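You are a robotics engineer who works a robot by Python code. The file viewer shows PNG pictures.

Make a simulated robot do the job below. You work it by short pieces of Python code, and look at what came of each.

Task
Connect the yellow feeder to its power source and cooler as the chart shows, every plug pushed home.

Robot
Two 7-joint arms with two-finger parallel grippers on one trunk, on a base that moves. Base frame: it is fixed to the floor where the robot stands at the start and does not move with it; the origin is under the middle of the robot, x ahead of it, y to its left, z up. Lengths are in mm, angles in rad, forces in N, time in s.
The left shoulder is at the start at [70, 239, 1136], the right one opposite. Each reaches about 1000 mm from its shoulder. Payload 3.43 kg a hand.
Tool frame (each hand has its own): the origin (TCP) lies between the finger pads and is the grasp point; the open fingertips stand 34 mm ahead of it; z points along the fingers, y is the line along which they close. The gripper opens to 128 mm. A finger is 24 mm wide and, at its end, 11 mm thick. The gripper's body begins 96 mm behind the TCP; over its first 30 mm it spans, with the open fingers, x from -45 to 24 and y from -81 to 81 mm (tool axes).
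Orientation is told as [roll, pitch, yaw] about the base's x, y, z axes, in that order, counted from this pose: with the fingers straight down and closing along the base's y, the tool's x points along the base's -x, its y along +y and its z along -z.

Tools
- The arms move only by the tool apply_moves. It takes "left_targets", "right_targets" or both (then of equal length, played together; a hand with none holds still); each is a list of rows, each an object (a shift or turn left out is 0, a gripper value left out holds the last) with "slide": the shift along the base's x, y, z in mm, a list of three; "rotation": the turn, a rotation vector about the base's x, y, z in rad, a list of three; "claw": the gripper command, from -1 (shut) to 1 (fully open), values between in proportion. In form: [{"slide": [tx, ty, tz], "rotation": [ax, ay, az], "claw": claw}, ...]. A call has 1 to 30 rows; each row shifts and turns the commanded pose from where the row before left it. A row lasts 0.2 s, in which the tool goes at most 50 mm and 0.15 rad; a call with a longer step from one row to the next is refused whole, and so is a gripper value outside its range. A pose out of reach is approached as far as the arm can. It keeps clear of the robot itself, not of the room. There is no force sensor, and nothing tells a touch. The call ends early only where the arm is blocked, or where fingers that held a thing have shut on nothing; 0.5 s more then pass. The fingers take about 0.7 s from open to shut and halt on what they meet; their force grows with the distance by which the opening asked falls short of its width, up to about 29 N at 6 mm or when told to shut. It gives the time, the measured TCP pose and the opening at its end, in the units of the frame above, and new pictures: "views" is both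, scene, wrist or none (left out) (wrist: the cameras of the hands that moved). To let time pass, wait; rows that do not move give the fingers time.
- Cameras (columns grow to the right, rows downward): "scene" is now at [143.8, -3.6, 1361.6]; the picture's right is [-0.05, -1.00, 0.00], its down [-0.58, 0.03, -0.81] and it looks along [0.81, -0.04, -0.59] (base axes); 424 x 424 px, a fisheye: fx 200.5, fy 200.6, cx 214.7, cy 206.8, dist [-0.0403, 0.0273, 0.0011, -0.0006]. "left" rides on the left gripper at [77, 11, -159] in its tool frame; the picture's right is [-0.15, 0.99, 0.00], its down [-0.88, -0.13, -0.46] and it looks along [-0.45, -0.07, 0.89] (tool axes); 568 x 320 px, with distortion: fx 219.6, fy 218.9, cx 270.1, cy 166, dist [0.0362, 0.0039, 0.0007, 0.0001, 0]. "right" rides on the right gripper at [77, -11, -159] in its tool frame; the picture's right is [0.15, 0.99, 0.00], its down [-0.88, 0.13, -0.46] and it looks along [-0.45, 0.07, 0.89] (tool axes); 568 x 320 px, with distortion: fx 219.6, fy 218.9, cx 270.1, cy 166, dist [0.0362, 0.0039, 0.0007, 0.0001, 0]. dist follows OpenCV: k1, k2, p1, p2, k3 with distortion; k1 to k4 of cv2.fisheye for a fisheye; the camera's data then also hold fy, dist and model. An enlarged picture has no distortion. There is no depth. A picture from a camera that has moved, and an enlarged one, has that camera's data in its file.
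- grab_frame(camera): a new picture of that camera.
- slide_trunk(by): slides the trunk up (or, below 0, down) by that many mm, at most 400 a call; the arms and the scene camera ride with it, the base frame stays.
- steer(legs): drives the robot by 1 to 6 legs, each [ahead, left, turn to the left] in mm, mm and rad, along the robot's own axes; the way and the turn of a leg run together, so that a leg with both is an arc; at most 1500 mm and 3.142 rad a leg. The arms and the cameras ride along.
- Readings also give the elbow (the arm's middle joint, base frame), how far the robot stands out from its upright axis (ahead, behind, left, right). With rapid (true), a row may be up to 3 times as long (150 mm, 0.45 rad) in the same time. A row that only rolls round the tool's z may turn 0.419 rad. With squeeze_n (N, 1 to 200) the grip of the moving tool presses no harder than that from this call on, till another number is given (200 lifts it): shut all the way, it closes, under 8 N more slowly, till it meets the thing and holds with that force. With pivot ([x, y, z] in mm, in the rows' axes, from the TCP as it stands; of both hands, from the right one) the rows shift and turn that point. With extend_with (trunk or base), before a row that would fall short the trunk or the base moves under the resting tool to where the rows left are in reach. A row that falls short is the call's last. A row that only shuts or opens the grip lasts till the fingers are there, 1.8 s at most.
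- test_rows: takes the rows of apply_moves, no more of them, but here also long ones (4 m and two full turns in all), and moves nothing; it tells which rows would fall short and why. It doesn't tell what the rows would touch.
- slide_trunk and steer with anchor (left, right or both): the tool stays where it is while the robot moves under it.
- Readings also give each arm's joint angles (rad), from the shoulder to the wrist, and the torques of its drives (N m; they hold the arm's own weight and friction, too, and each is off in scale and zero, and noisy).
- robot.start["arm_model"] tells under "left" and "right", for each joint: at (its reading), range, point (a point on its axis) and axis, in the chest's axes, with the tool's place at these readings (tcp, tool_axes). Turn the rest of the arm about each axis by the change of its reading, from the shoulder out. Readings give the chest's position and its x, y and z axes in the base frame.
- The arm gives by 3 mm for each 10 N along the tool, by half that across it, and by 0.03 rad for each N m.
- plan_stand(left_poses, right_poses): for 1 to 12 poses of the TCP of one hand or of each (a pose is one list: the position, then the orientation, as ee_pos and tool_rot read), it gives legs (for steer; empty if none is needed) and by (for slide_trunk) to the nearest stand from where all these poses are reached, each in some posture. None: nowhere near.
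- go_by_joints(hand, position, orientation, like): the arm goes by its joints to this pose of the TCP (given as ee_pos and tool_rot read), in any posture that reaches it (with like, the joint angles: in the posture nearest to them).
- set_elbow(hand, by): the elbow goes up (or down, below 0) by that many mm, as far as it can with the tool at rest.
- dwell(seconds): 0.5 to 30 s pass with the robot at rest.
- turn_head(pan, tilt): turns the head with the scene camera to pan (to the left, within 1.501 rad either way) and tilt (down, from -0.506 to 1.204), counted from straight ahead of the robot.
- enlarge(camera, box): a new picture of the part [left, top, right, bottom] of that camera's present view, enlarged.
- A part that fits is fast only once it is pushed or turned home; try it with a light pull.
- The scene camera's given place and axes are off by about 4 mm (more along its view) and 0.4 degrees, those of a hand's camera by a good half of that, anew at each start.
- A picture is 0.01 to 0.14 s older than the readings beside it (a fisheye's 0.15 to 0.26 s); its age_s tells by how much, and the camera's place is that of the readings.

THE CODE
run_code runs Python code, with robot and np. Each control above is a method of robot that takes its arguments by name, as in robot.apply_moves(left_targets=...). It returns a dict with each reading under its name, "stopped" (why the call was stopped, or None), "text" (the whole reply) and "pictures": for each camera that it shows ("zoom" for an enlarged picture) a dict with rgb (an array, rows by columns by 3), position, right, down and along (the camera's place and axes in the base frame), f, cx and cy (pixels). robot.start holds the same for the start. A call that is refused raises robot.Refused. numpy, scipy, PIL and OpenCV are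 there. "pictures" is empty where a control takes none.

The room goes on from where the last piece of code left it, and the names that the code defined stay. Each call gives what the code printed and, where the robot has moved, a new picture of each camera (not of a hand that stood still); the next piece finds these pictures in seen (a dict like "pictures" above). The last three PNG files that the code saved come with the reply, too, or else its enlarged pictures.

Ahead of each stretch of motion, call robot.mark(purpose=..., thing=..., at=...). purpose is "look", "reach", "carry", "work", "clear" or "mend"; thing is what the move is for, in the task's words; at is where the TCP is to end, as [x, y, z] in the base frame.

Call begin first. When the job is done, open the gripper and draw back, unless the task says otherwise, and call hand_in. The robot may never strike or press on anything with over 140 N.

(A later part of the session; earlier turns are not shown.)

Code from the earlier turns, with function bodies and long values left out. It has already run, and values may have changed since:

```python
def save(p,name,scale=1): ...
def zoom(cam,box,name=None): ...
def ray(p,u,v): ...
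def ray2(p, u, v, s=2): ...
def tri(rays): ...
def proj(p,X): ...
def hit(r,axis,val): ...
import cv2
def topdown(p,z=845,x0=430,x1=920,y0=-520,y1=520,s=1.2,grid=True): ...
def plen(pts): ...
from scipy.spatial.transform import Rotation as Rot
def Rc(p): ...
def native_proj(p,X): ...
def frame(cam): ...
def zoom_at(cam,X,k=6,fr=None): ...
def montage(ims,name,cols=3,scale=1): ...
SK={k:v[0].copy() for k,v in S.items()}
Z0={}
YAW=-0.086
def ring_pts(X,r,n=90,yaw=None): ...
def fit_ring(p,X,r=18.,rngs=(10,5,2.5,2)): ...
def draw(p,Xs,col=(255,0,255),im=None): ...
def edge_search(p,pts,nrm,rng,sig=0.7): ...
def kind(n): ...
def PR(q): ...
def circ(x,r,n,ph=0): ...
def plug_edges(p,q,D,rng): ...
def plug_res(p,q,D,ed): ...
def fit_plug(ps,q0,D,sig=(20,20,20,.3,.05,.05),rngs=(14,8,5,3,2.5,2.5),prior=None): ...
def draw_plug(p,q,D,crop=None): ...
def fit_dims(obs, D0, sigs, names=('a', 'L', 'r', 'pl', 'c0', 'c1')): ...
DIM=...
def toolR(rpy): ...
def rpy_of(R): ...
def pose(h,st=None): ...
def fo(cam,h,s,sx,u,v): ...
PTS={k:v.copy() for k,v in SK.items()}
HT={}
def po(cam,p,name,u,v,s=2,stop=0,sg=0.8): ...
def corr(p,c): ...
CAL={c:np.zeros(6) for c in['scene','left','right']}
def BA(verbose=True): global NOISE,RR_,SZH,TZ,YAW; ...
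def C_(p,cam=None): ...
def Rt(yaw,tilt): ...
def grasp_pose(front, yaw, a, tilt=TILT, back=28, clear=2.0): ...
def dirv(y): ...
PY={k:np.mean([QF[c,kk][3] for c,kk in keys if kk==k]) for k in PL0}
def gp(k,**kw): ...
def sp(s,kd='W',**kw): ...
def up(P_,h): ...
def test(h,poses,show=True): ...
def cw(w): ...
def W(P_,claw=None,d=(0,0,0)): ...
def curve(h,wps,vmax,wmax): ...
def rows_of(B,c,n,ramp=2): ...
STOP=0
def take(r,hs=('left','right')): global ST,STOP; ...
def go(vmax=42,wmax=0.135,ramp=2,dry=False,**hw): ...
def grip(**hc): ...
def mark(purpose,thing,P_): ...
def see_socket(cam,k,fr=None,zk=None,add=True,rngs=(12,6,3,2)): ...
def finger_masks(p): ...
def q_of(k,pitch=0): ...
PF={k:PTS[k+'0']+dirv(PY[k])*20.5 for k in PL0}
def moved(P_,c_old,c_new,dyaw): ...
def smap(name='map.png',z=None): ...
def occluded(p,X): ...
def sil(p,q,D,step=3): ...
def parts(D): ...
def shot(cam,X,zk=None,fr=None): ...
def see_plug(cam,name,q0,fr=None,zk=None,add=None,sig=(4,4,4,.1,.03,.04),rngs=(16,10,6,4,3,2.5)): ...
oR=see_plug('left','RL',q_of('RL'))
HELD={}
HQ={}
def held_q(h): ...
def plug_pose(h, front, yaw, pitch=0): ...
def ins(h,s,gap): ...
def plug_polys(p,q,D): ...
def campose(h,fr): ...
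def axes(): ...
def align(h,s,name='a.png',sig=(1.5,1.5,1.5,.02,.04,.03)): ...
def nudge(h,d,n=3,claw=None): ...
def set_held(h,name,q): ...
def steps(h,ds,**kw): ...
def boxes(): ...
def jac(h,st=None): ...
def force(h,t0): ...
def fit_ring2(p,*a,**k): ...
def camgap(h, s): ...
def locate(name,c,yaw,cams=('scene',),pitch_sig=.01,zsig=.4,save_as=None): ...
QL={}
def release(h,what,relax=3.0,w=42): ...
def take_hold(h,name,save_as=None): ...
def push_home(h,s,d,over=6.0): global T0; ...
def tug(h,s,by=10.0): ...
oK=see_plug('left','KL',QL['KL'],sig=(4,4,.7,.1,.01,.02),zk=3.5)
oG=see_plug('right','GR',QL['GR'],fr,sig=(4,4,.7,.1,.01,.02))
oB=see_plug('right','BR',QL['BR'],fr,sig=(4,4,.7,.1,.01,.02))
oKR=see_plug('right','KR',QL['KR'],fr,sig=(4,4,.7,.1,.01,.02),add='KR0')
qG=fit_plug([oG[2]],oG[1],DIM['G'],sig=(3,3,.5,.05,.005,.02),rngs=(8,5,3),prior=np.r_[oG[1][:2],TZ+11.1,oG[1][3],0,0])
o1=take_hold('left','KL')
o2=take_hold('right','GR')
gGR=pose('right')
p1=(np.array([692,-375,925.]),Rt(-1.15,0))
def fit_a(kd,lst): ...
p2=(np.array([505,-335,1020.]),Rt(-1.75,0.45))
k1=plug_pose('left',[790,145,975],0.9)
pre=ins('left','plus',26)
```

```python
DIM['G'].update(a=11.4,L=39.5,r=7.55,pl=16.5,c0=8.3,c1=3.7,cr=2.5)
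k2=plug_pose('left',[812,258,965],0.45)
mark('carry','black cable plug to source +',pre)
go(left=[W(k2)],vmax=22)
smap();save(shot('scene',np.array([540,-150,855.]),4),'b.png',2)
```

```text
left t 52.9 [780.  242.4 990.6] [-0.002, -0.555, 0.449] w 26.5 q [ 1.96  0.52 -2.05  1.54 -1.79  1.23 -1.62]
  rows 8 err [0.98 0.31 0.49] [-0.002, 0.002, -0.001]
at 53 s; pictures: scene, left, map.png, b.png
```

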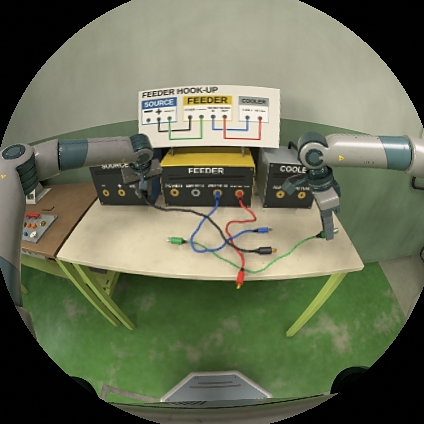

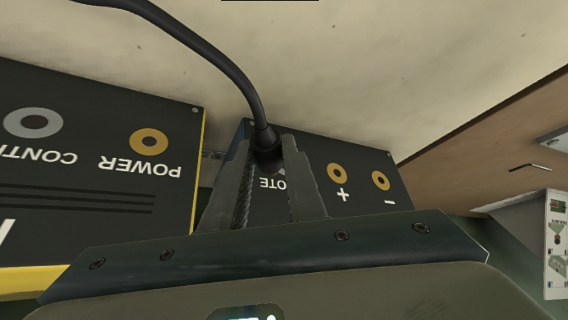

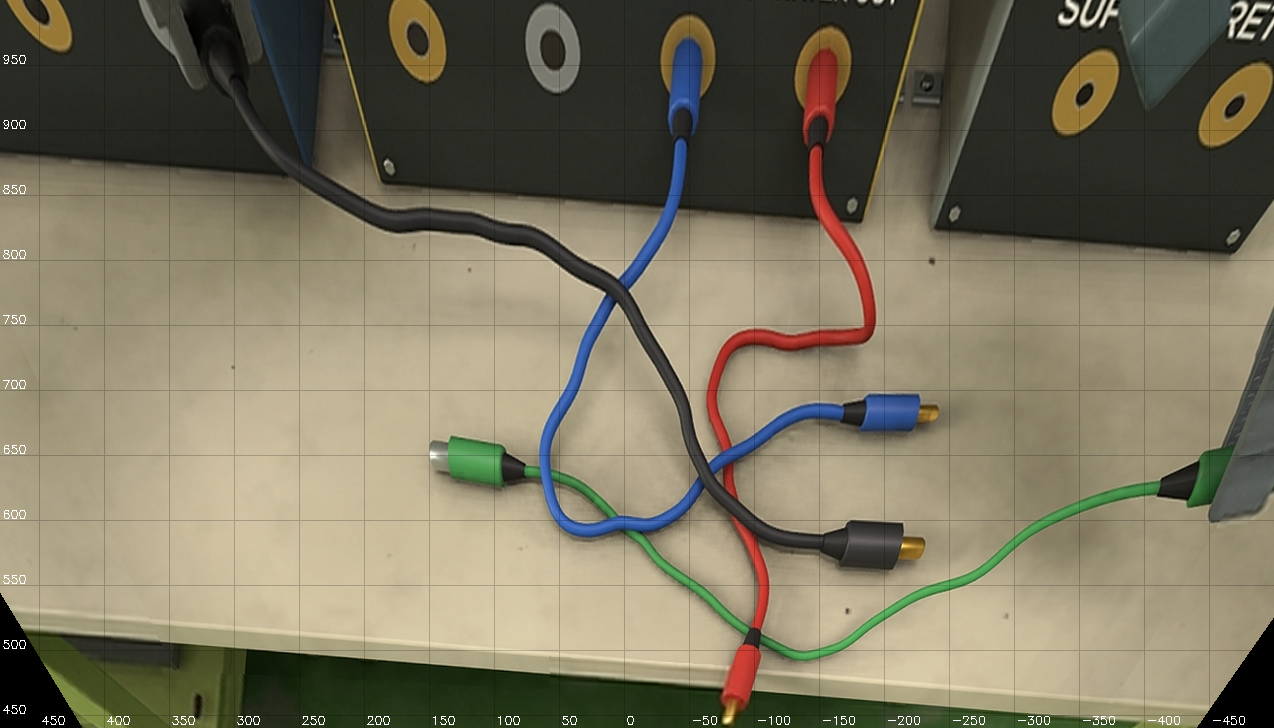

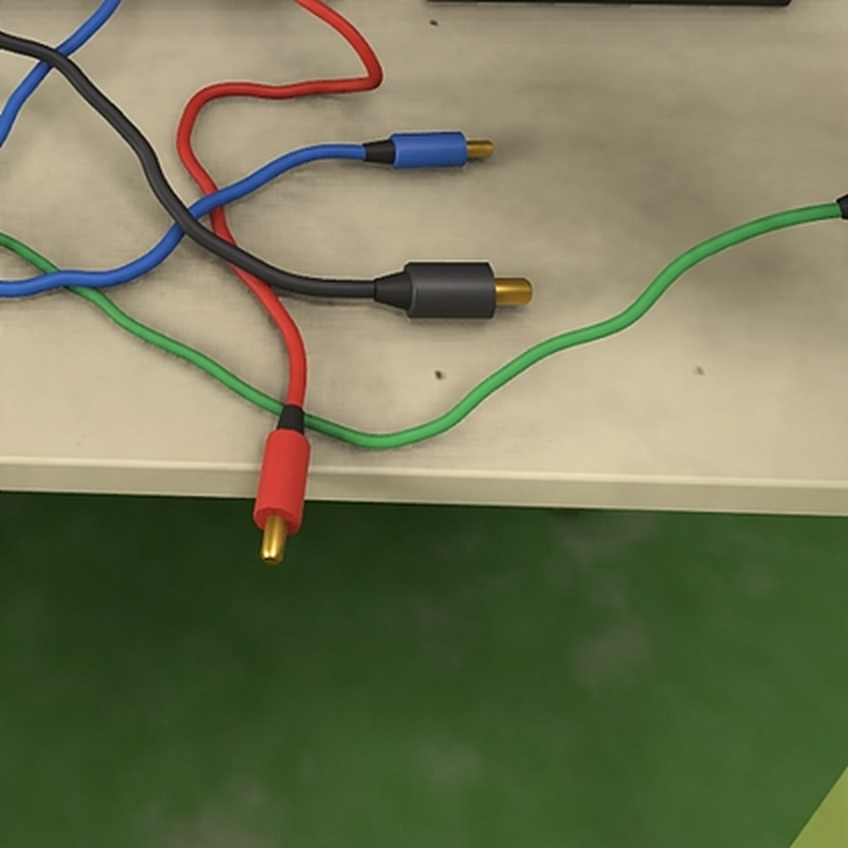

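```python
pz=C_(zoom('scene',[310,225,380,285]),'scene');save(pz,'a.png',1)
fr=frame('left')
for k in['power','plus','minus']:see_socket('left',k,fr)
fs=frame('scene');K=np.array([[fs['f'],0,fs['cx']],[0,fs['fy'],fs['cy']],[0,0,1]]);u=cv2.fisheye.undistortPoints(np.array([[[363.,265.]]]),K,np.array(fs['dist'],float)).ravel();fc=C_(fs,'scene')
corner=hit((fc['position'],Rc(fc)@np.r_[u,1]),2,TZ);print('table corner',corner)
assert corner[1]<-490
p3=(np.array([512,-428,890.]),Rt(-1.62,0))
mark('carry','green cable plug (off the black cable)',p3)
go(right=[W((np.array([512,-405,945.]),Rt(-1.66,0.15))),W(p3)],vmax=22)
smap();save(shot('scene',np.array([540,-150,855.]),4),'b.png',2)
```

```text
left power ring at [857.49 136.73 924.36] diff [-1.27 -0.07 -0.23] res 0.15 90
left plus ring at [878.87 389.41 924.8 ] diff [-0.77 -1.48  0.2 ] res 0.08 90
left minus ring at [886.51 478.7  924.86] diff [-0.47 -1.6   0.22] res 0.07 90
table corner [ 455.53 -561.25  850.46]
right t 55.2 [ 511.5 -427.5  890.6] [-0.001, -0.002, -1.619] w 22.5 q [ 1.96  1.2  -2.08  2.   -1.51  1.38 -0.77]
  rows 10 err [-0.5  0.5  0.6] [-0.001, -0.002, 0.001]
at 55 s; pictures: scene, right, a.png, map.png, b.png
```

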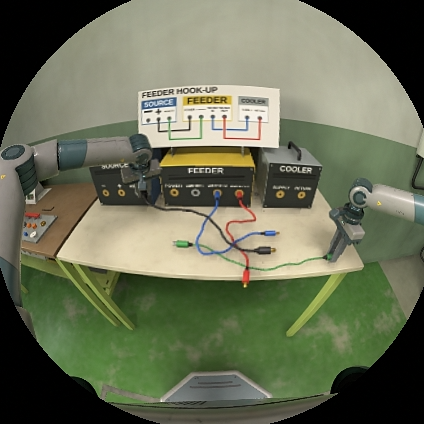

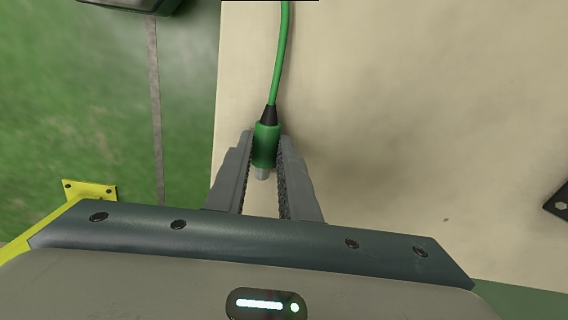

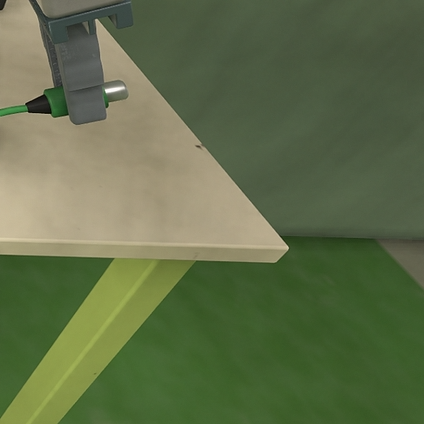

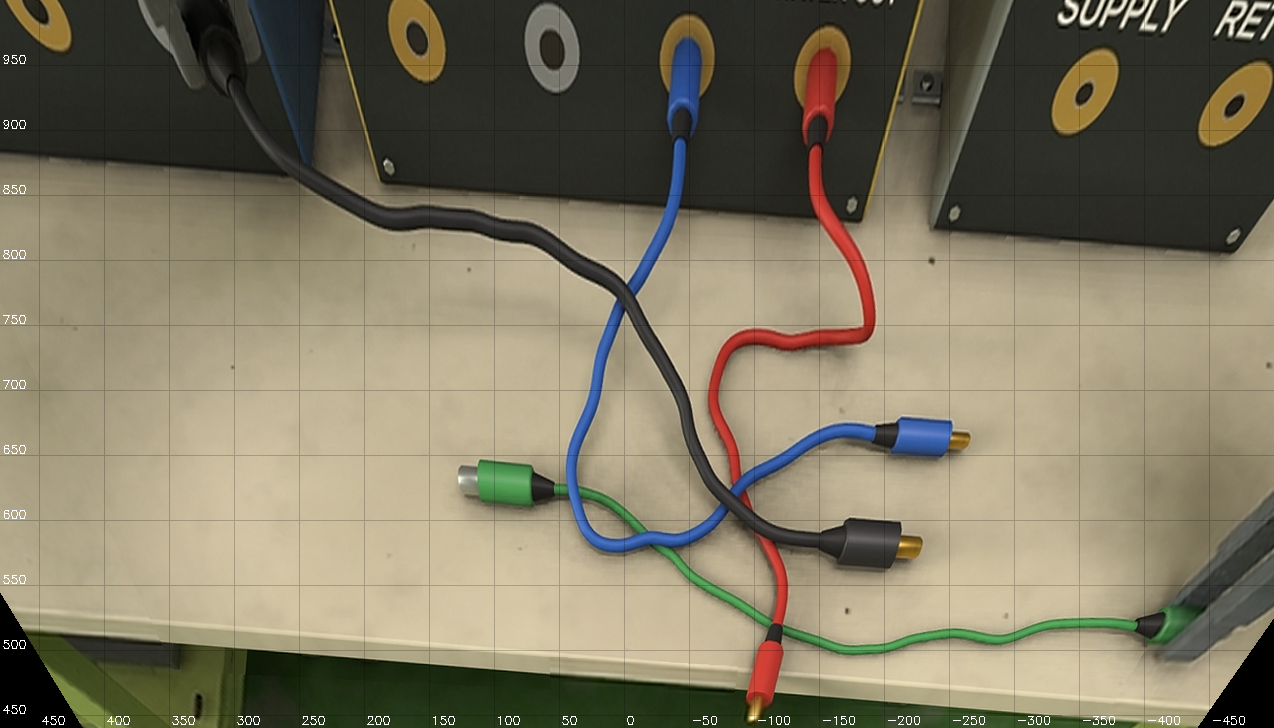

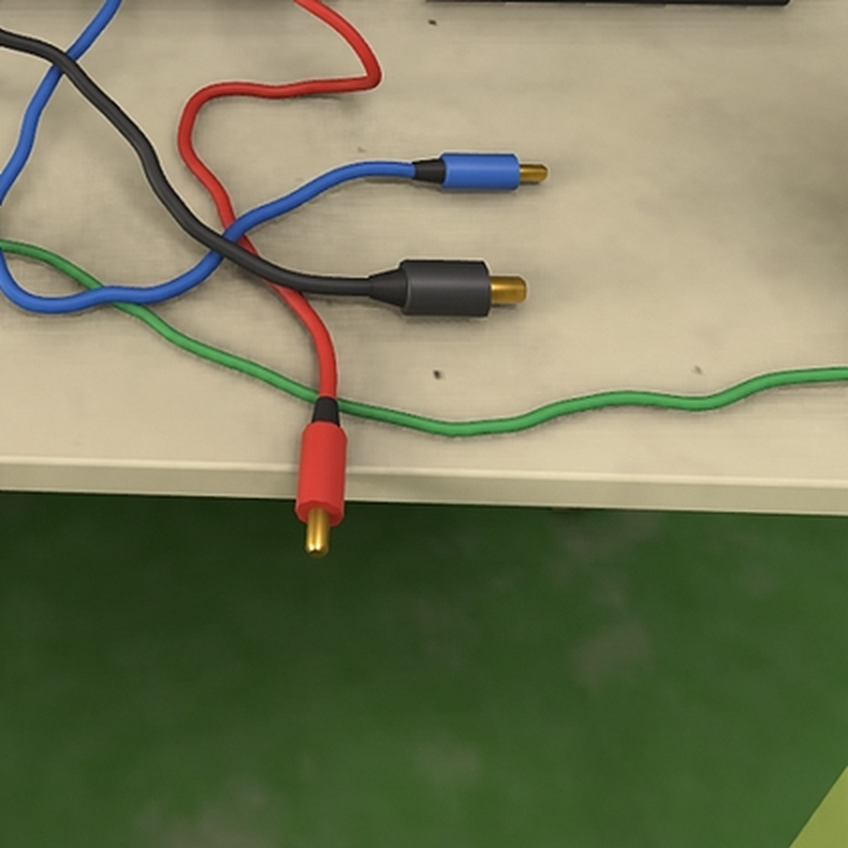

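```python
locate('KR',(575,-187),-1.6,save_as='a.png')
mark('clear','green cable plug',up(pose('right'),45))
grip(right=cw(48))
cur=pose('right');g=gp('KR',clear=2)
mark('reach','black cable plug',g)
go(right=[W(cur,None,(0,0,40)),np.r_[545,-300,960,0,-0.3,-1.6,np.nan],W(g,None,(0,-4,42)),W(g)],vmax=38)
oKR2=see_plug('right','KR',QL['KR'],sig=(4,4,.7,.1,.01,.02),zk=3.5);save({'rgb':oKR2[0]},'b.png',1.5)
smap();
```

```text
KR front [ 574.37 -204.78  863.39] [-1.648, 0.003, 0.015] 0.31 91
right t 55.8 [ 512.1 -427.8  889.5] [0.0, 0.003, -1.618] w 48.5 q [ 1.96  1.2  -2.08  2.   -1.51  1.38 -0.77]
right t 59.5 [ 577.2 -169.1  887.5] [-0.005, -0.559, -1.649] w 48.5 q [ 1.85  0.28 -2.1   1.73 -1.44  1.65 -0.15]
  rows 12 err [ 0.08 -0.05 -0.16] [-0.005, -0.0, -0.001]
right KR [ 575.12 -201.61  864.04] [-1.619, 0.029, 0.006] diff [0.75 3.18 0.65] res 0.34 138
at 60 s; pictures: scene, right, a.png, b.png, map.png
```

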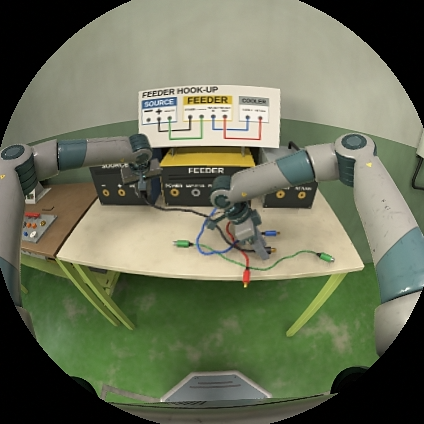

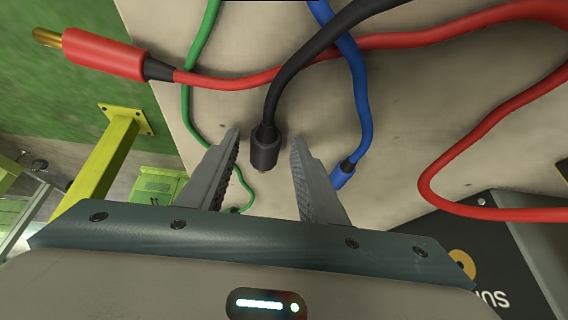

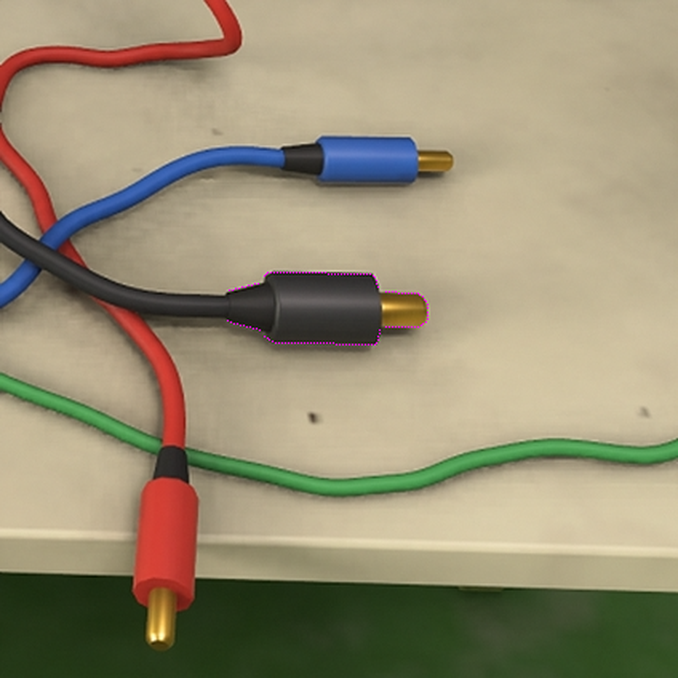

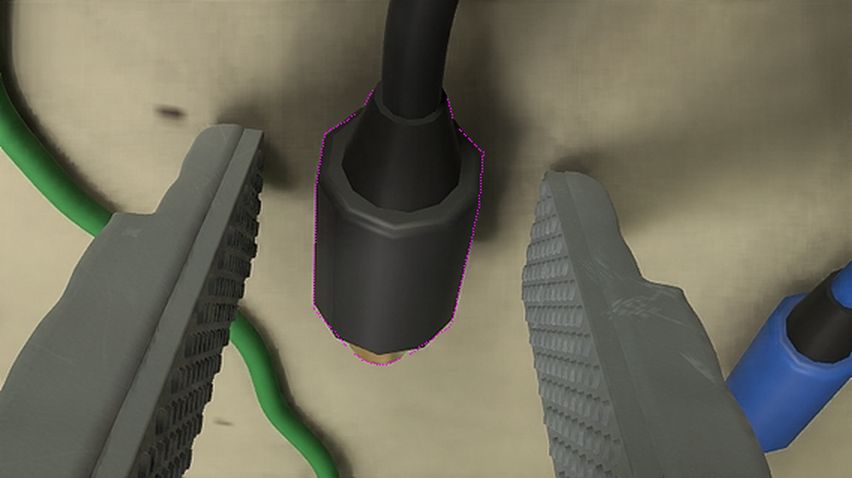

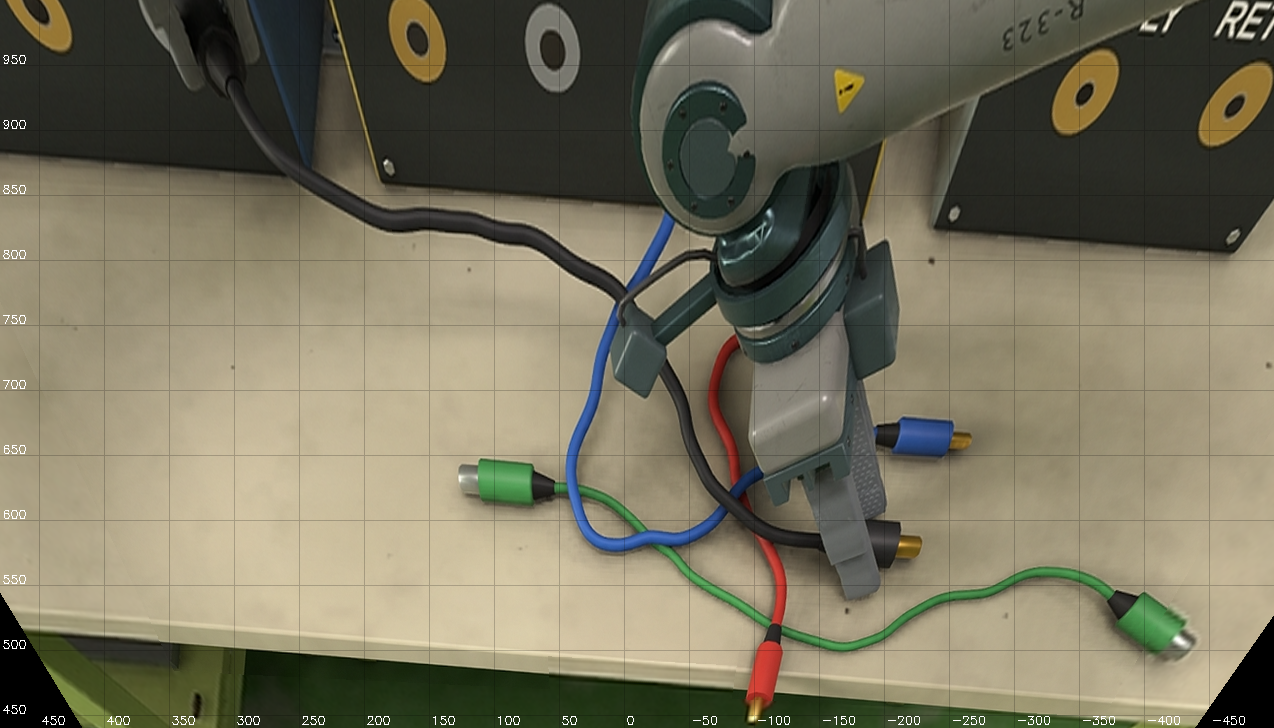

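```python
po('right',oKR2[2]['raw'],'s2',170,112,1.5,STOP,1.2)
print('s2 seen at',hit(ray2(oKR2[2],170,112,1.5),2,TZ),PTS['s2'])
PTS['KR1']=QL['KR'][:3]-dirv(PY['KR'])*20.5;HT['KR1']=(13.1,.3)
see_plug('right','KR',oKR2[1],add='KR1',zk=3.5);see_plug('scene','KR',QL['KR'],add='KR1',rngs=(6,4,2.5))
fs=frame('scene')
for k in['power','control','supply','return']:see_socket('scene',k,fs,rngs=(6,3,2))
BA(False);print(CAL)
grip(right=-1)
o=take_hold('right','KR','a.png')
q,e,n=fit_plug([o[2]],o[1],DIM['K'],sig=(5,5,5,.01,.005,.02),rngs=(4,3,2.5),prior=np.r_[o[1][:4],0,0]);print('size-based',q,e,n)
q,e,n=fit_plug([o1[2]],o1[1],DIM['K'],sig=(5,5,5,.01,.005,.02),rngs=(4,3,2.5),prior=np.r_[o1[1][:4],0,0]);print('size-based KL',q,e,n)
```

```text
s2 seen at [ 535.97 -171.25  850.46] [ 534.82 -173.93  850.38]
right KR [ 575.14 -201.09  864.28] [-1.62, 0.045, -0.006] diff [0.02 0.52 0.24] res 0.22 135
scene KR [ 573.78 -203.78  864.26] [-1.635, 0.012, 0.042] diff [-0.59  1.01  0.87] res 0.25 47
scene power ring at [856.08 136.37 926.19] diff [-2.68 -0.43  1.6 ] res 0.03 90
scene control ring at [849.33  47.19 925.98] diff [-2.09 -0.1   1.34] res 0.03 90
scene supply ring at [ 817.62 -304.26  927.75] diff [-4.59  2.07  3.08] res 0.06 90
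scene return ring at [ 810.34 -404.2   926.92] diff [-3.77  1.94  2.31] res 0.02 90
cost 37.1 n 157 tz,sz,yaw,d0,rr,fw,fg [850.0678, 924.2825, -0.0818, 844.7843, 18.0789, 11.5585, 0.4866] sd [0.38 0.38 0.   0.34 0.02 0.1  0.13]
{'scene': array([-1.88, -0.91,  4.83, -0.  , -0.01,  0.  ]), 'left': array([ 1.7 , -3.18,  1.13,  0.  , -0.  ,  0.  ]), 'right': array([ 5.75, -0.14, -0.17, -0.  ,  0.  ,  0.  ])}
right t 61.0 [ 577.3 -168.7  887.4] [-0.007, -0.559, -1.649] w 26.9 q [ 1.85  0.28 -2.1   1.73 -1.44  1.65 -0.15]
right KR [ 575.04 -202.67  863.23] [-1.643, 0.025, 0.019] diff [ 0.11  2.16 -0.16] res 0.67 113
in hand [-18.33  -0.18  38.8 ] axis [-0.836, 0.007, 0.549]
size-based [ 574.85 -204.34  862.14   -1.64    0.01    0.02] 0.75 108
size-based KL [548.85 144.25 864.32   1.45   0.     0.  ] 0.38 126
at 62 s; pictures: scene, right, a.png
```

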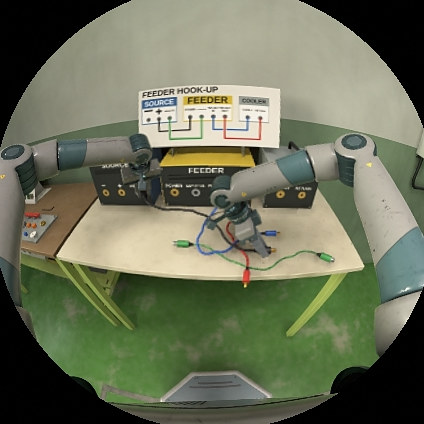

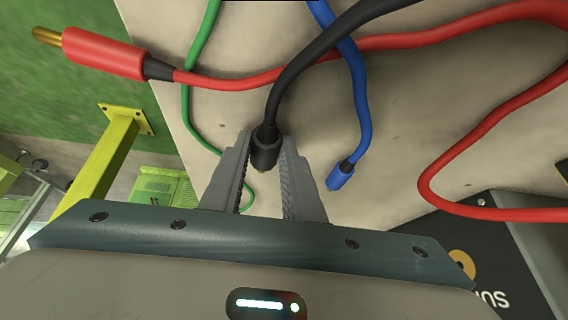

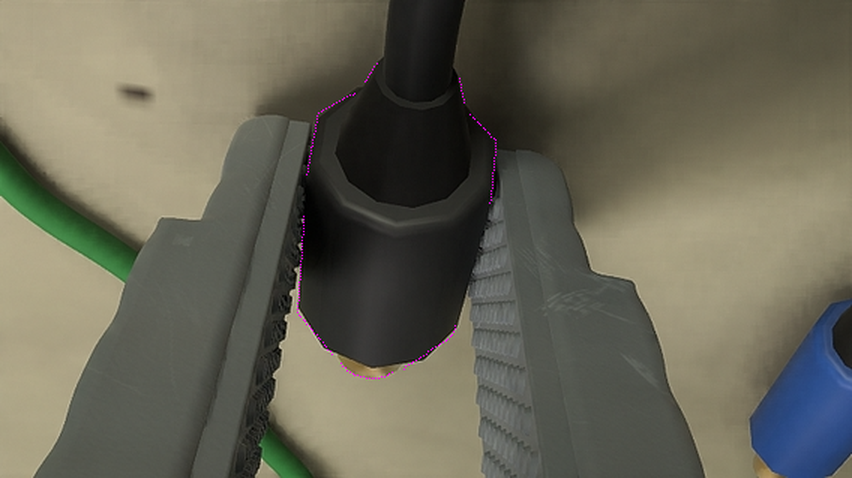

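```python
def parts(D):
    n=D.get('n',8);ph=D.get('ph',np.pi/8);Rr=D['R'] if 'R' in D else D['a']/np.cos(np.pi/8);m=D.get('m',24)
    body=np.vstack([circ(0,Rr,n,ph),circ(-D['L']+1.5,Rr,n,ph),circ(-D['L'],Rr-1.3,n,ph)])
    pin=np.vstack([circ(0,D['r'],m,ph),circ(D['pl']-D.get('ch',2.5),D['r'],m,ph),circ(D['pl'],D['r']-D.get('cr',1.8),m,ph)])
    cone=np.vstack([circ(-D['L'],D['c0'],m,ph),circ(-D['L']-D.get('cl',16),D['c1'],m,ph)])
    return [body,pin,cone]
CU={'K':[(oK[2],oK[1]),(oKR[2],oKR[1]),(oKR2[2],oKR2[1])],'W':[(oB[2],oB[1]),(oR[2],oR[1])],'G':[(oG[2],oG[1]),(o2[2],o2[1])]}
for kd in 'KWG':
    for n,ph in[(8,np.pi/8),(8,0),(9,np.pi/2),(9,-np.pi/2),(10,0),(10,np.pi/2),(12,0),(12,np.pi/12)]:
        D={**DIM[kd],'n':n,'ph':ph,'m':n,'R':DIM[kd]['a']*1.055/(n*np.sin(np.pi/n)/np.pi)}
        out=[fit_plug([p],np.r_[q[:5],0],D,sig=(5,5,5,.05,.03,.02),rngs=(6,4,3)) for p,q in CU[kd]]
        print(kd,n,round(ph,2),[(x[1],round(x[0][2]-TZ,1),round(x[0][4],3),round(x[0][5],3)) for x in out])
pc=shot('right',o[1][:3]-PR(o[1])[:,0]*25,5)
im=(255*np.clip(pc['rgb']/110.,0,1)**0.7).astype(np.uint8);save({'rgb':im},'a.png',2.5)
```

```text
K 8 0.39 [(0.37, np.float64(15.5), np.float64(0.018), np.float64(-0.011)), (0.36, np.float64(8.5), np.float64(-0.053), np.float64(-0.031)), (0.24, np.float64(14.3), np.float64(0.029), np.float64(-0.002))]
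K 8 0 [(0.43, np.float64(12.8), np.float64(-0.015), np.float64(-0.016)), (0.3, np.float64(17.1), np.float64(0.064), np.float64(0.025)), (0.42, np.float64(11.6), np.float64(-0.009), np.float64(0.001))]
K 9 1.57 [(0.2, np.float64(12.8), np.float64(-0.007), np.float64(-0.003)), (0.24, np.float64(13.6), np.float64(0.005), np.float64(-0.029)), (0.29, np.float64(11.7), np.float64(-0.007), np.float64(-0.001))]
K 9 -1.57 [(0.28, np.float64(15.0), np.float64(0.008), np.float64(0.007)), (0.21, np.float64(10.4), np.float64(-0.037), np.float64(-0.002)), (0.4, np.float64(15.2), np.float64(0.042), np.float64(0.005))]
K 10 0 [(0.43, np.float64(13.4), np.float64(0.007), np.float64(-0.021)), (0.28, np.float64(13.5), np.float64(0.026), np.float64(0.021)), (0.35, np.float64(12.4), np.float64(0.004), np.float64(0.004))]
K 10 1.57 [(0.34, np.float64(14.5), np.float64(0.017), np.float64(-0.003)), (0.51, np.float64(9.7), np.float64(-0.019), np.float64(-0.025)), (0.24, np.float64(13.0), np.float64(0.023), np.float64(-0.001))]
K 12 0 [(0.46, np.float64(13.6), np.float64(0.013), np.float64(-0.022)), (0.15, np.float64(12.3), np.float64(-0.001), np.float64(-0.003)), (0.32, np.float64(12.7), np.float64(0.013), np.float64(0.004))]
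K 12 0.26 [(0.26, np.float64(14.0), np.float64(0.017), np.float64(-0.006)), (0.61, np.float64(11.0), np.float64(-0.005), np.float64(-0.015)), (0.23, np.float64(12.8), np.float64(0.019), np.float64(0.002))]
W 8 0.39 [(0.18, np.float64(9.3), np.float64(0.073), np.float64(-0.008)), (0.38, np.float64(12.2), np.float64(0.013), np.float64(0.018))]
W 8 0 [(0.32, np.float64(16.8), np.float64(0.011), np.float64(0.04)), (0.35, np.float64(9.8), np.float64(-0.017), np.float64(-0.006))]
W 9 1.57 [(0.48, np.float64(13.3), np.float64(0.052), np.float64(-0.019)), (0.28, np.float64(10.8), np.float64(-0.008), np.float64(0.0))]
W 9 -1.57 [(0.24, np.float64(10.6), np.float64(0.086), np.float64(-0.002)), (0.44, np.float64(11.4), np.float64(0.002), np.float64(0.019))]
W 10 0 [(0.41, np.float64(18.2), np.float64(0.033), np.float64(0.007)), (0.41, np.float64(10.1), np.float64(-0.004), np.float64(-0.012))]
W 10 1.57 [(0.25, np.float64(9.9), np.float64(0.073), np.float64(-0.003)), (0.35, np.float64(11.5), np.float64(0.009), np.float64(0.016))]
W 12 0 [(0.56, np.float64(11.8), np.float64(0.079), np.float64(-0.039)), (0.49, np.float64(10.3), np.float64(0.001), np.float64(-0.008))]
W 12 0.26 [(0.35, np.float64(10.9), np.float64(0.064), np.float64(0.003)), (0.37, np.float64(11.1), np.float64(0.012), np.float64(0.012))]
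G 8 0.39 [(0.42, np.float64(14.6), np.float64(-0.004), np.float64(0.005)), (0.48, np.float64(14.6), np.float64(-0.014), np.float64(-0.012))]
G 8 0 [(1.27, np.float64(11.3), np.float64(-0.045), np.float64(-0.008)), (0.28, np.float64(11.2), np.float64(-0.048), np.float64(0.001))]
G 9 1.57 [(0.83, np.float64(9.8), np.float64(-0.067), np.float64(-0.007)), (0.44, np.float64(12.1), np.float64(-0.032), np.float64(0.0))]
G 9 -1.57 [(0.47, np.float64(11.1), np.float64(-0.051), np.float64(0.0)), (0.34, np.float64(11.8), np.float64(-0.031), np.float64(0.001))]
G 10 0 [(0.85, np.float64(10.8), np.float64(-0.053), np.float64(-0.004)), (0.23, np.float64(11.1), np.float64(-0.041), np.float64(0.005))]
G 10 1.57 [(0.32, np.float64(12.4), np.float64(-0.022), np.float64(-0.006)), (0.45, np.float64(12.7), np.float64(-0.026), np.float64(-0.032))]
G 12 0 [(0.7, np.float64(10.4), np.float64(-0.06), np.float64(-0.004)), (0.2, np.float64(11.2), np.float64(-0.035), np.float64(0.004))]
G 12 0.26 [(0.35, np.float64(11.5), np.float64(-0.035), np.float64(-0.023)), (0.42, np.float64(11.9), np.float64(-0.031), np.float64(-0.025))]
at 65 s; pictures: a.png
```

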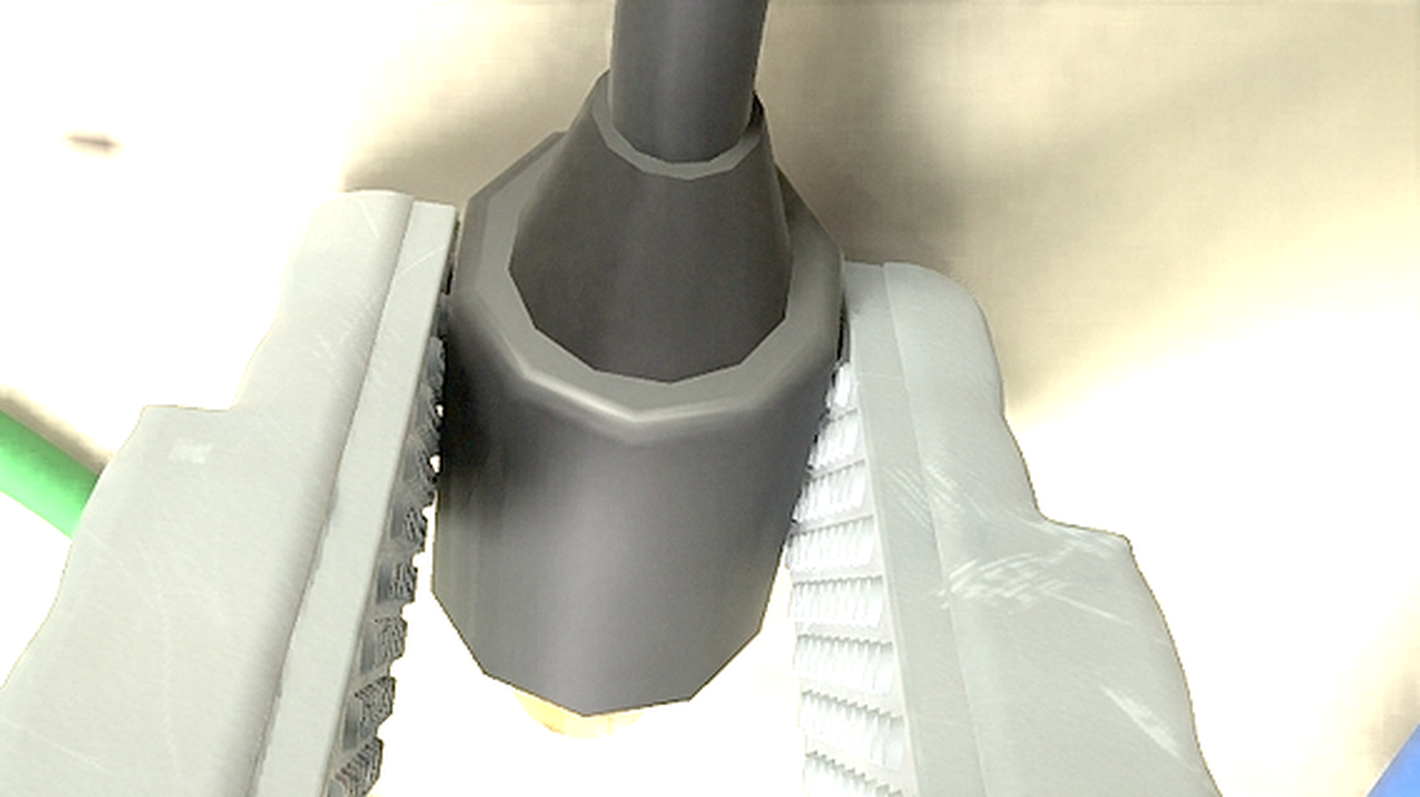

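```python
def fit_roll(ps,q,D,sig,rolls=(-.21,0,.21),rngs=(6,4,3,2.5),prior=None):
    best=None
    for ro in rolls:
        q0=np.r_[q[:5],ro];x=fit_plug(ps,q0,D,sig=tuple(sig[:5])+(.15,),rngs=rngs,prior=None if prior is None else np.r_[prior[:5],ro])
        sc=sum(np.exp(-(plug_res(p,x[0],D,plug_edges(p,x[0],D,2.5))/.5)**2).sum() for p in ps)
        if best is None or sc>best[0]:best=(sc,x)
    return best[1]
far={'K':[('left','KL'),('left','KR'),('right','KR')],'W':[('left','BL'),('left','RL'),('right','BR'),('right','RR')],'G':[('left','GR'),('right','GR')]}
for kd,R_ in(('K',14),('W',9.8),('G',12)):
    D={**DIM[kd],'n':10,'ph':0,'m':12,'R':R_,'L':40,'cl':16.5}
    lst=CU[kd]+[(C_(Z0[c,k]),q_of(k)) for c,k in far[kd]]
    for it in range(3):
        obs=[]
        for p,q in lst:
            pr=np.r_[q[:2],TZ+D['R']*.951,q[3],0,0];x=fit_roll([p],q,D,(4,4,1.5,.05,.01),prior=pr);pr[5]=x[0][5];obs.append((p,x[0],pr))
            if it==2:print(kd,p['cam'],'h',round(x[0][2]-TZ,1),'pitch,roll',x[0][4:].round(3).tolist(),x[1:])
        D=fit_dims(obs,D,(4,4,1.,.05,.01,.1),names=('R','L','r','pl','c0','c1','cr'))
    D['a']=D['R']*.951;DIM[kd]=D;print(D)
```

```text
K left h 13.1 pitch,roll [-0.006, -0.204] (0.12, 141)
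K right h 13.8 pitch,roll [-0.004, 0.014] (0.12, 228)
K right h 12.8 pitch,roll [0.01, -0.315] (0.14, 140)
K left h 12.9 pitch,roll [-0.001, -0.241] (0.21, 146)
K left h 13.2 pitch,roll [-0.006, -0.027] (0.1, 133)
K right h 13.5 pitch,roll [0.001, -0.005] (0.09, 133)
{'cr': 1.82, 'a': 13.256939999999998, 'L': 39.82, 'r': 6.49, 'pl': 20.21, 'c0': 9.77, 'c1': 5.31, 'cl': 16.5, 'n': 10, 'ph': 0, 'm': 12, 'R': 13.94}
W right h 10.0 pitch,roll [0.011, 0.244] (0.21, 244)
W left h 8.9 pitch,roll [-0.007, -0.142] (0.18, 133)
W left h 9.0 pitch,roll [-0.001, -0.065] (0.08, 117)
W left h 9.3 pitch,roll [-0.001, 0.003] (0.14, 134)
W right h 9.3 pitch,roll [0.001, -0.231] (0.08, 104)
W right h 9.6 pitch,roll [0.0, -0.019] (0.59, 12)
{'cl': 16.5, 'cr': 1.44, 'a': 9.56706, 'L': 39.72, 'r': 4.34, 'pl': 17.92, 'c0': 7.13, 'c1': 5.03, 'n': 10, 'ph': 0, 'm': 12, 'R': 10.06}
G right h 11.0 pitch,roll [-0.005, 0.166] (0.15, 206)
G right h 11.3 pitch,roll [0.003, 0.209] (0.19, 138)
G left h 10.9 pitch,roll [0.003, -0.023] (0.68, 74)
G right h 11.5 pitch,roll [0.001, -0.185] (0.93, 92)
{'cr': 2.72, 'a': 11.35494, 'L': 39.97, 'r': 7.76, 'pl': 16.53, 'c0': 8.41, 'c1': 3.82, 'cl': 16.5, 'n': 10, 'ph': 0, 'm': 12, 'R': 11.94}
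at 65 s; pictures: none, as the robot has not moved
```

```python
DIM['K'].update(R=14,a=13.31,L=40,r=6.5,c0=9.8);DIM['W'].update(R=10,a=9.51,L=40,r=4.3,c0=7.05,pl=18);DIM['G'].update(R=12,a=11.41,L=40)
def cam_q(h):
    t,R=campose(h,frame(h));return np.r_[t+R@HQ[h][0],Rot.from_matrix(R@HQ[h][1]).as_euler('ZYX')]
def take_hold(h,name,save_as=None):
    t,R=campose(h,frame(h));D=DIM[kind(name)];q0=QL[name].copy();loc=R.T@(q0[:3]-t);loc[1]=0;q0[:3]=t+R@loc;q0[3]=rpy_of(R)[2]
    pc=shot(h,q0[:3]-PR(q0)[:,0]*20,4)
    q,e,n=fit_roll([pc],q0,D,(3,3,.8,.01,.02),rolls=(-.31,-.15,0,.15),rngs=(12,8,5,3,2.5));print(name,q,'h',round(q[2]-TZ,1),e,n);set_held(h,name,q)
    im=draw_plug(pc,q,D)
    if save_as:save({'rgb':im},save_as,1.5)
    return im,q,pc
def refit_hold(h):
    q0=cam_q(h);D=DIM[kind(HELD[h])];pc=shot(h,q0[:3]-PR(q0)[:,0]*20,4)
    q,e,n=fit_roll([pc],q0,D,(1.5,1.5,1.5,.01,.03),rolls=(-.31,-.15,0,.15),rngs=(8,5,3,2.5));print(HELD[h],'shift',q[:3]-q0[:3],q[3:]-q0[3:],e,n);set_held(h,HELD[h],q);return draw_plug(pc,q,D),q,pc
oa=take_hold('right','KR');ob=refit_hold('left')
print('KL on table',fit_roll([o1[2]],o1[1],DIM['K'],(3,3,.8,.01,.02),rolls=(-.31,-.15,0,.15)),o1[1])
preL=ins('left','plus',26);preR=ins('right','power',26);g=pose('right')
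mark('carry','black cable plugs to source + and feeder POWER',preR)
go(left=[W(plug_pose('left',[818,275,1005],0.4)),W(plug_pose('left',[835,385,1000],0.1)),W(preL,None,(-12,1,14)),W(preL)],
   right=[W(g,None,(5,6,60)),W(plug_pose('right',[670,-130,1020],-1.1)),W(plug_pose('right',[775,60,1020],-0.4)),W(preR,None,(-16,-6,32)),W(preR,None,(-8,.6,1)),W(preR)],vmax=36)
dL=align('left','plus','a.png');dR=align('right','power','b.png')
smap();
```

```text
KR [ 575.17 -204.42  862.08   -1.64    0.01   -0.31] h 12.0 0.23 110
in hand [-19.08   0.05  40.65] axis [-0.842, 0.007, 0.539]
KL shift [ 1.05  0.47 -0.86] [ 0.   -0.01 -0.16] 0.32 122
in hand [-18.31  -0.05  42.01] axis [-0.852, -0.003, 0.523]
KL on table (array([549.27, 146.27, 862.96,   1.46,  -0.01,  -0.18]), 0.17, 91) [548.96 145.04 863.83   1.45  -0.     0.01]
left t 74.3 [816.9 395.5 949.5] [-0.004, -0.548, -0.08] w 26.5 q [ 1.82  0.82 -1.96  1.35 -1.61  0.91 -2.64]
right t 74.3 [794.3 142.7 949.2] [0.006, -0.57, -0.081] w 26.8 q [ 1.76 -0.18 -1.9   0.98 -1.77  1.19 -1.81]
  rows 18 err [ 0.56 -0.88 -0.97] [-0.004, 0.003, 0.002]
  rows 18 err [-0.75  0.38  1.11] [0.006, -0.0, 0.001]
 plug shift in hand (along,left,up) [ 0.12  0.02 -0.36] yaw-err,pitch -0.004 -0.002 0.27 101
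 nb remote [-1.56 -1.85  0.68] 0.08 180
 nb minus [ 0.79 -2.07 -0.41] 0.12 180
 own [-0.79 -2.    0.2 ] 0.12 64
 gap, left, up to go: [26.31  0.32  0.36]
 plug shift in hand (along,left,up) [-0.71 -0.07  0.25] yaw-err,pitch 0.009 -0.003 0.18 124
 nb control [-1.91  0.38  0.04] 0.14 180
 nb remote [-1.41 -0.06 -0.1 ] 0.08 180
 own [-1.76  0.28  0.11] 0.12 86
 gap, left, up to go: [28.12 -1.19 -0.42]
at 76 s; pictures: scene, right, left, a.png, b.png, map.png
```

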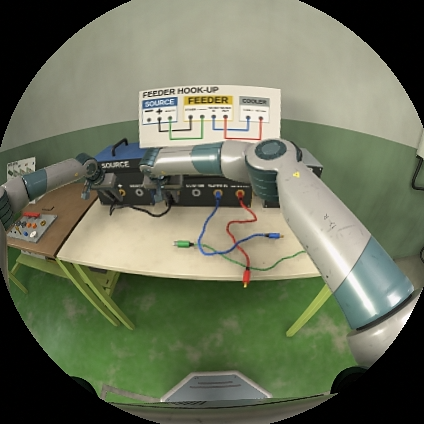

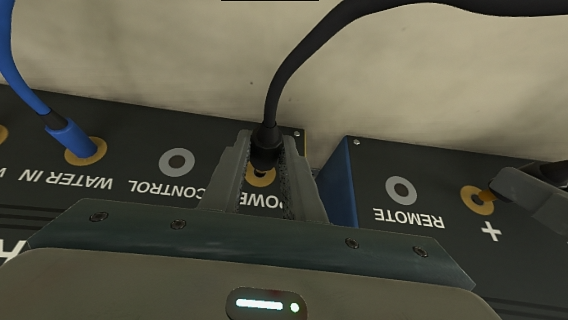

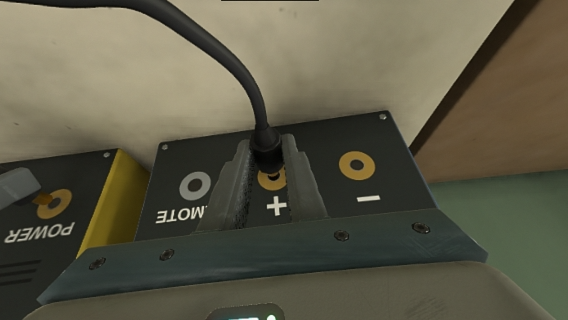

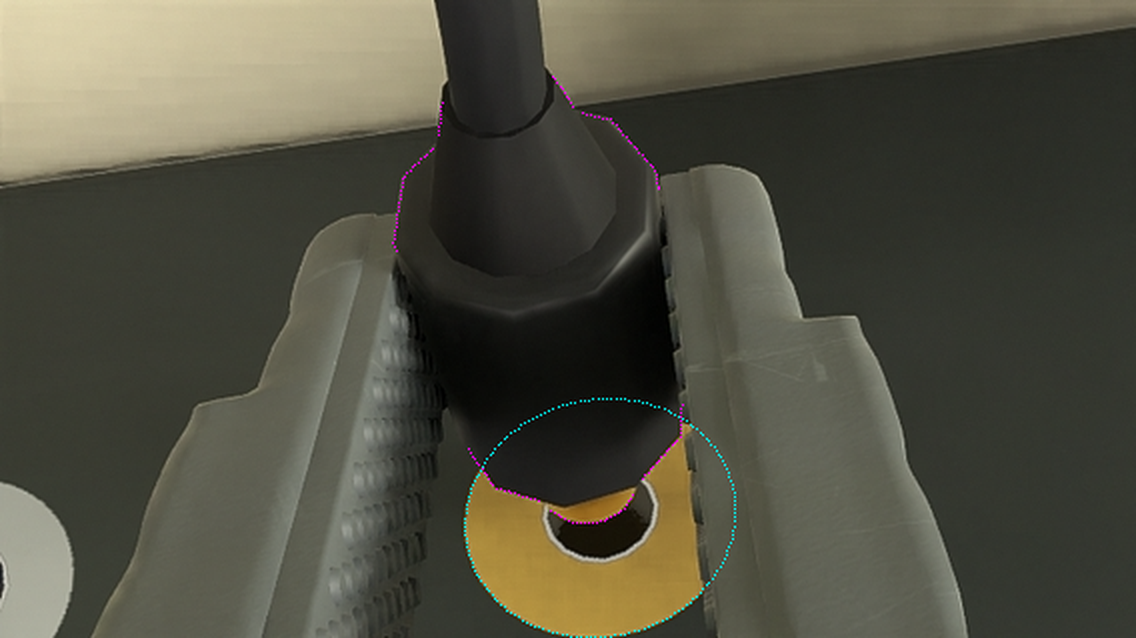

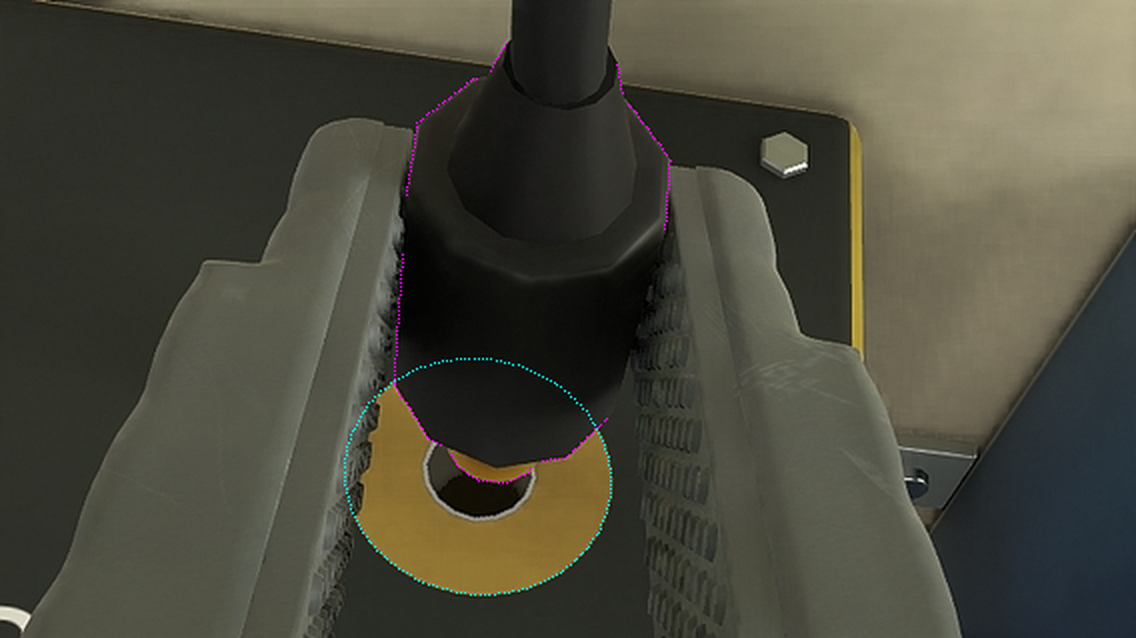

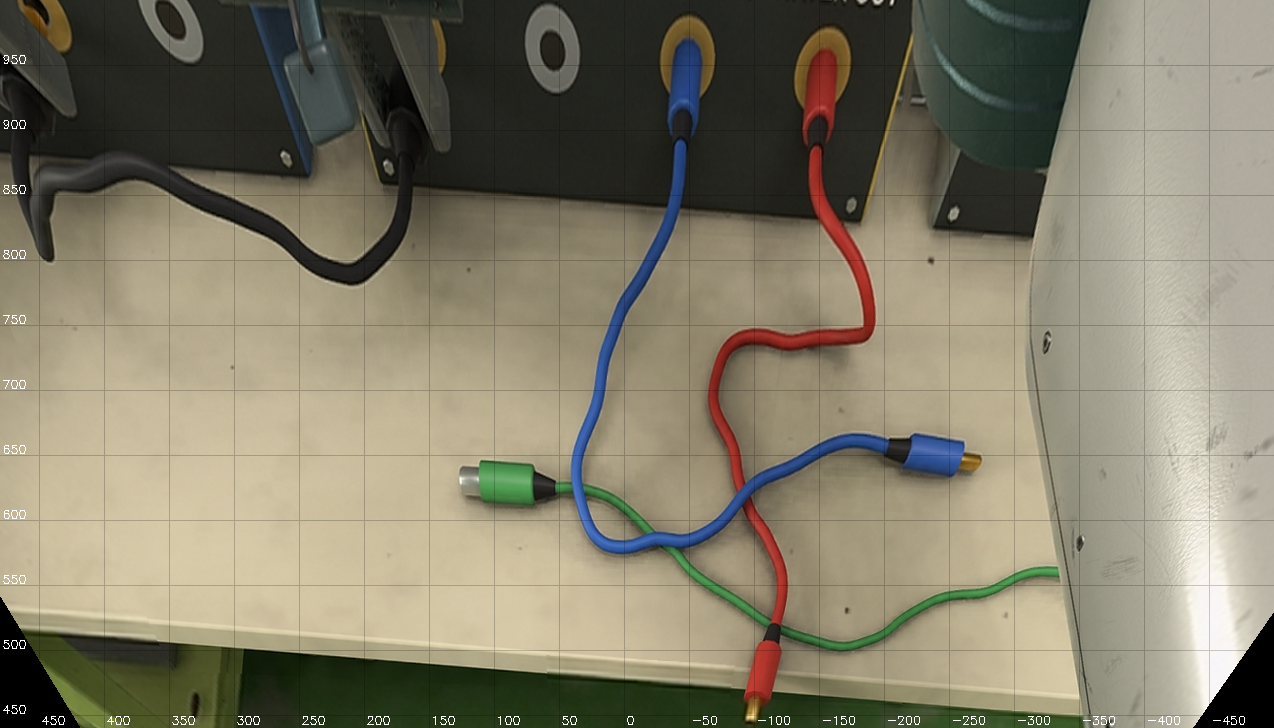

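```python
def steps2(**hd):
    r=take(robot.apply_moves(**{h+'_targets':[{'slide':(axes().T@np.array(d,float)).tolist()} for d in ds] for h,ds in hd.items()}),hd);return r
def ease(d,to): return [[(d[0]-to)*.45,d[1]*.7,d[2]*.7],[(d[0]-to)*.55,d[1]*.3,d[2]*.3]]
mark('work','black cable plugs into source + and feeder POWER',ins('right','power',0))
steps2(left=ease(dL,21.5),right=ease(dR,21.5))
dL=align('left','plus','a.png');dR=align('right','power','a.png')
montage([shot('right',SK['plus']-dirv(YAW)*10,6),shot('left',SK['power']-dirv(YAW)*10,6),shot('left',SK['plus']-dirv(YAW)*25,4.5),shot('right',SK['power']-dirv(YAW)*25,4.5)],'a.png',2,1.3)
```

```text
left t 77.0 [821.5 397.3 948.6] [-0.005, -0.548, -0.083] w 26.5 q [ 1.82  0.81 -1.96  1.33 -1.6   0.91 -2.65]
right t 77.0 [801.2 140.7 946.3] [0.005, -0.568, -0.08] w 26.8 q [ 1.75 -0.19 -1.9   0.94 -1.77  1.18 -1.84]
 plug shift in hand (along,left,up) [ 0.14  0.01 -0.13] yaw-err,pitch -0.006 0.001 0.33 133
 nb remote [ 0.05 -1.51 -0.52] 0.09 180
 nb minus [ 0.05 -1.68 -0.27] 0.12 180
 own [ 0.07 -1.6  -0.37] 0.09 63
 gap, left, up to go: [21.34 -0.43  0.83]
 plug shift in hand (along,left,up) [-0.66 -0.07  0.27] yaw-err,pitch 0.01 -0.003 0.2 127
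 nb control [-0.28  0.76 -0.31] 0.15 180
 nb remote [-0.45  0.21 -0.58] 0.08 180
 own [-0.29  0.73 -0.27] 0.11 66
 gap, left, up to go: [19.96  0.34 -0.06]
at 79 s; pictures: scene, right, left, a.png
```

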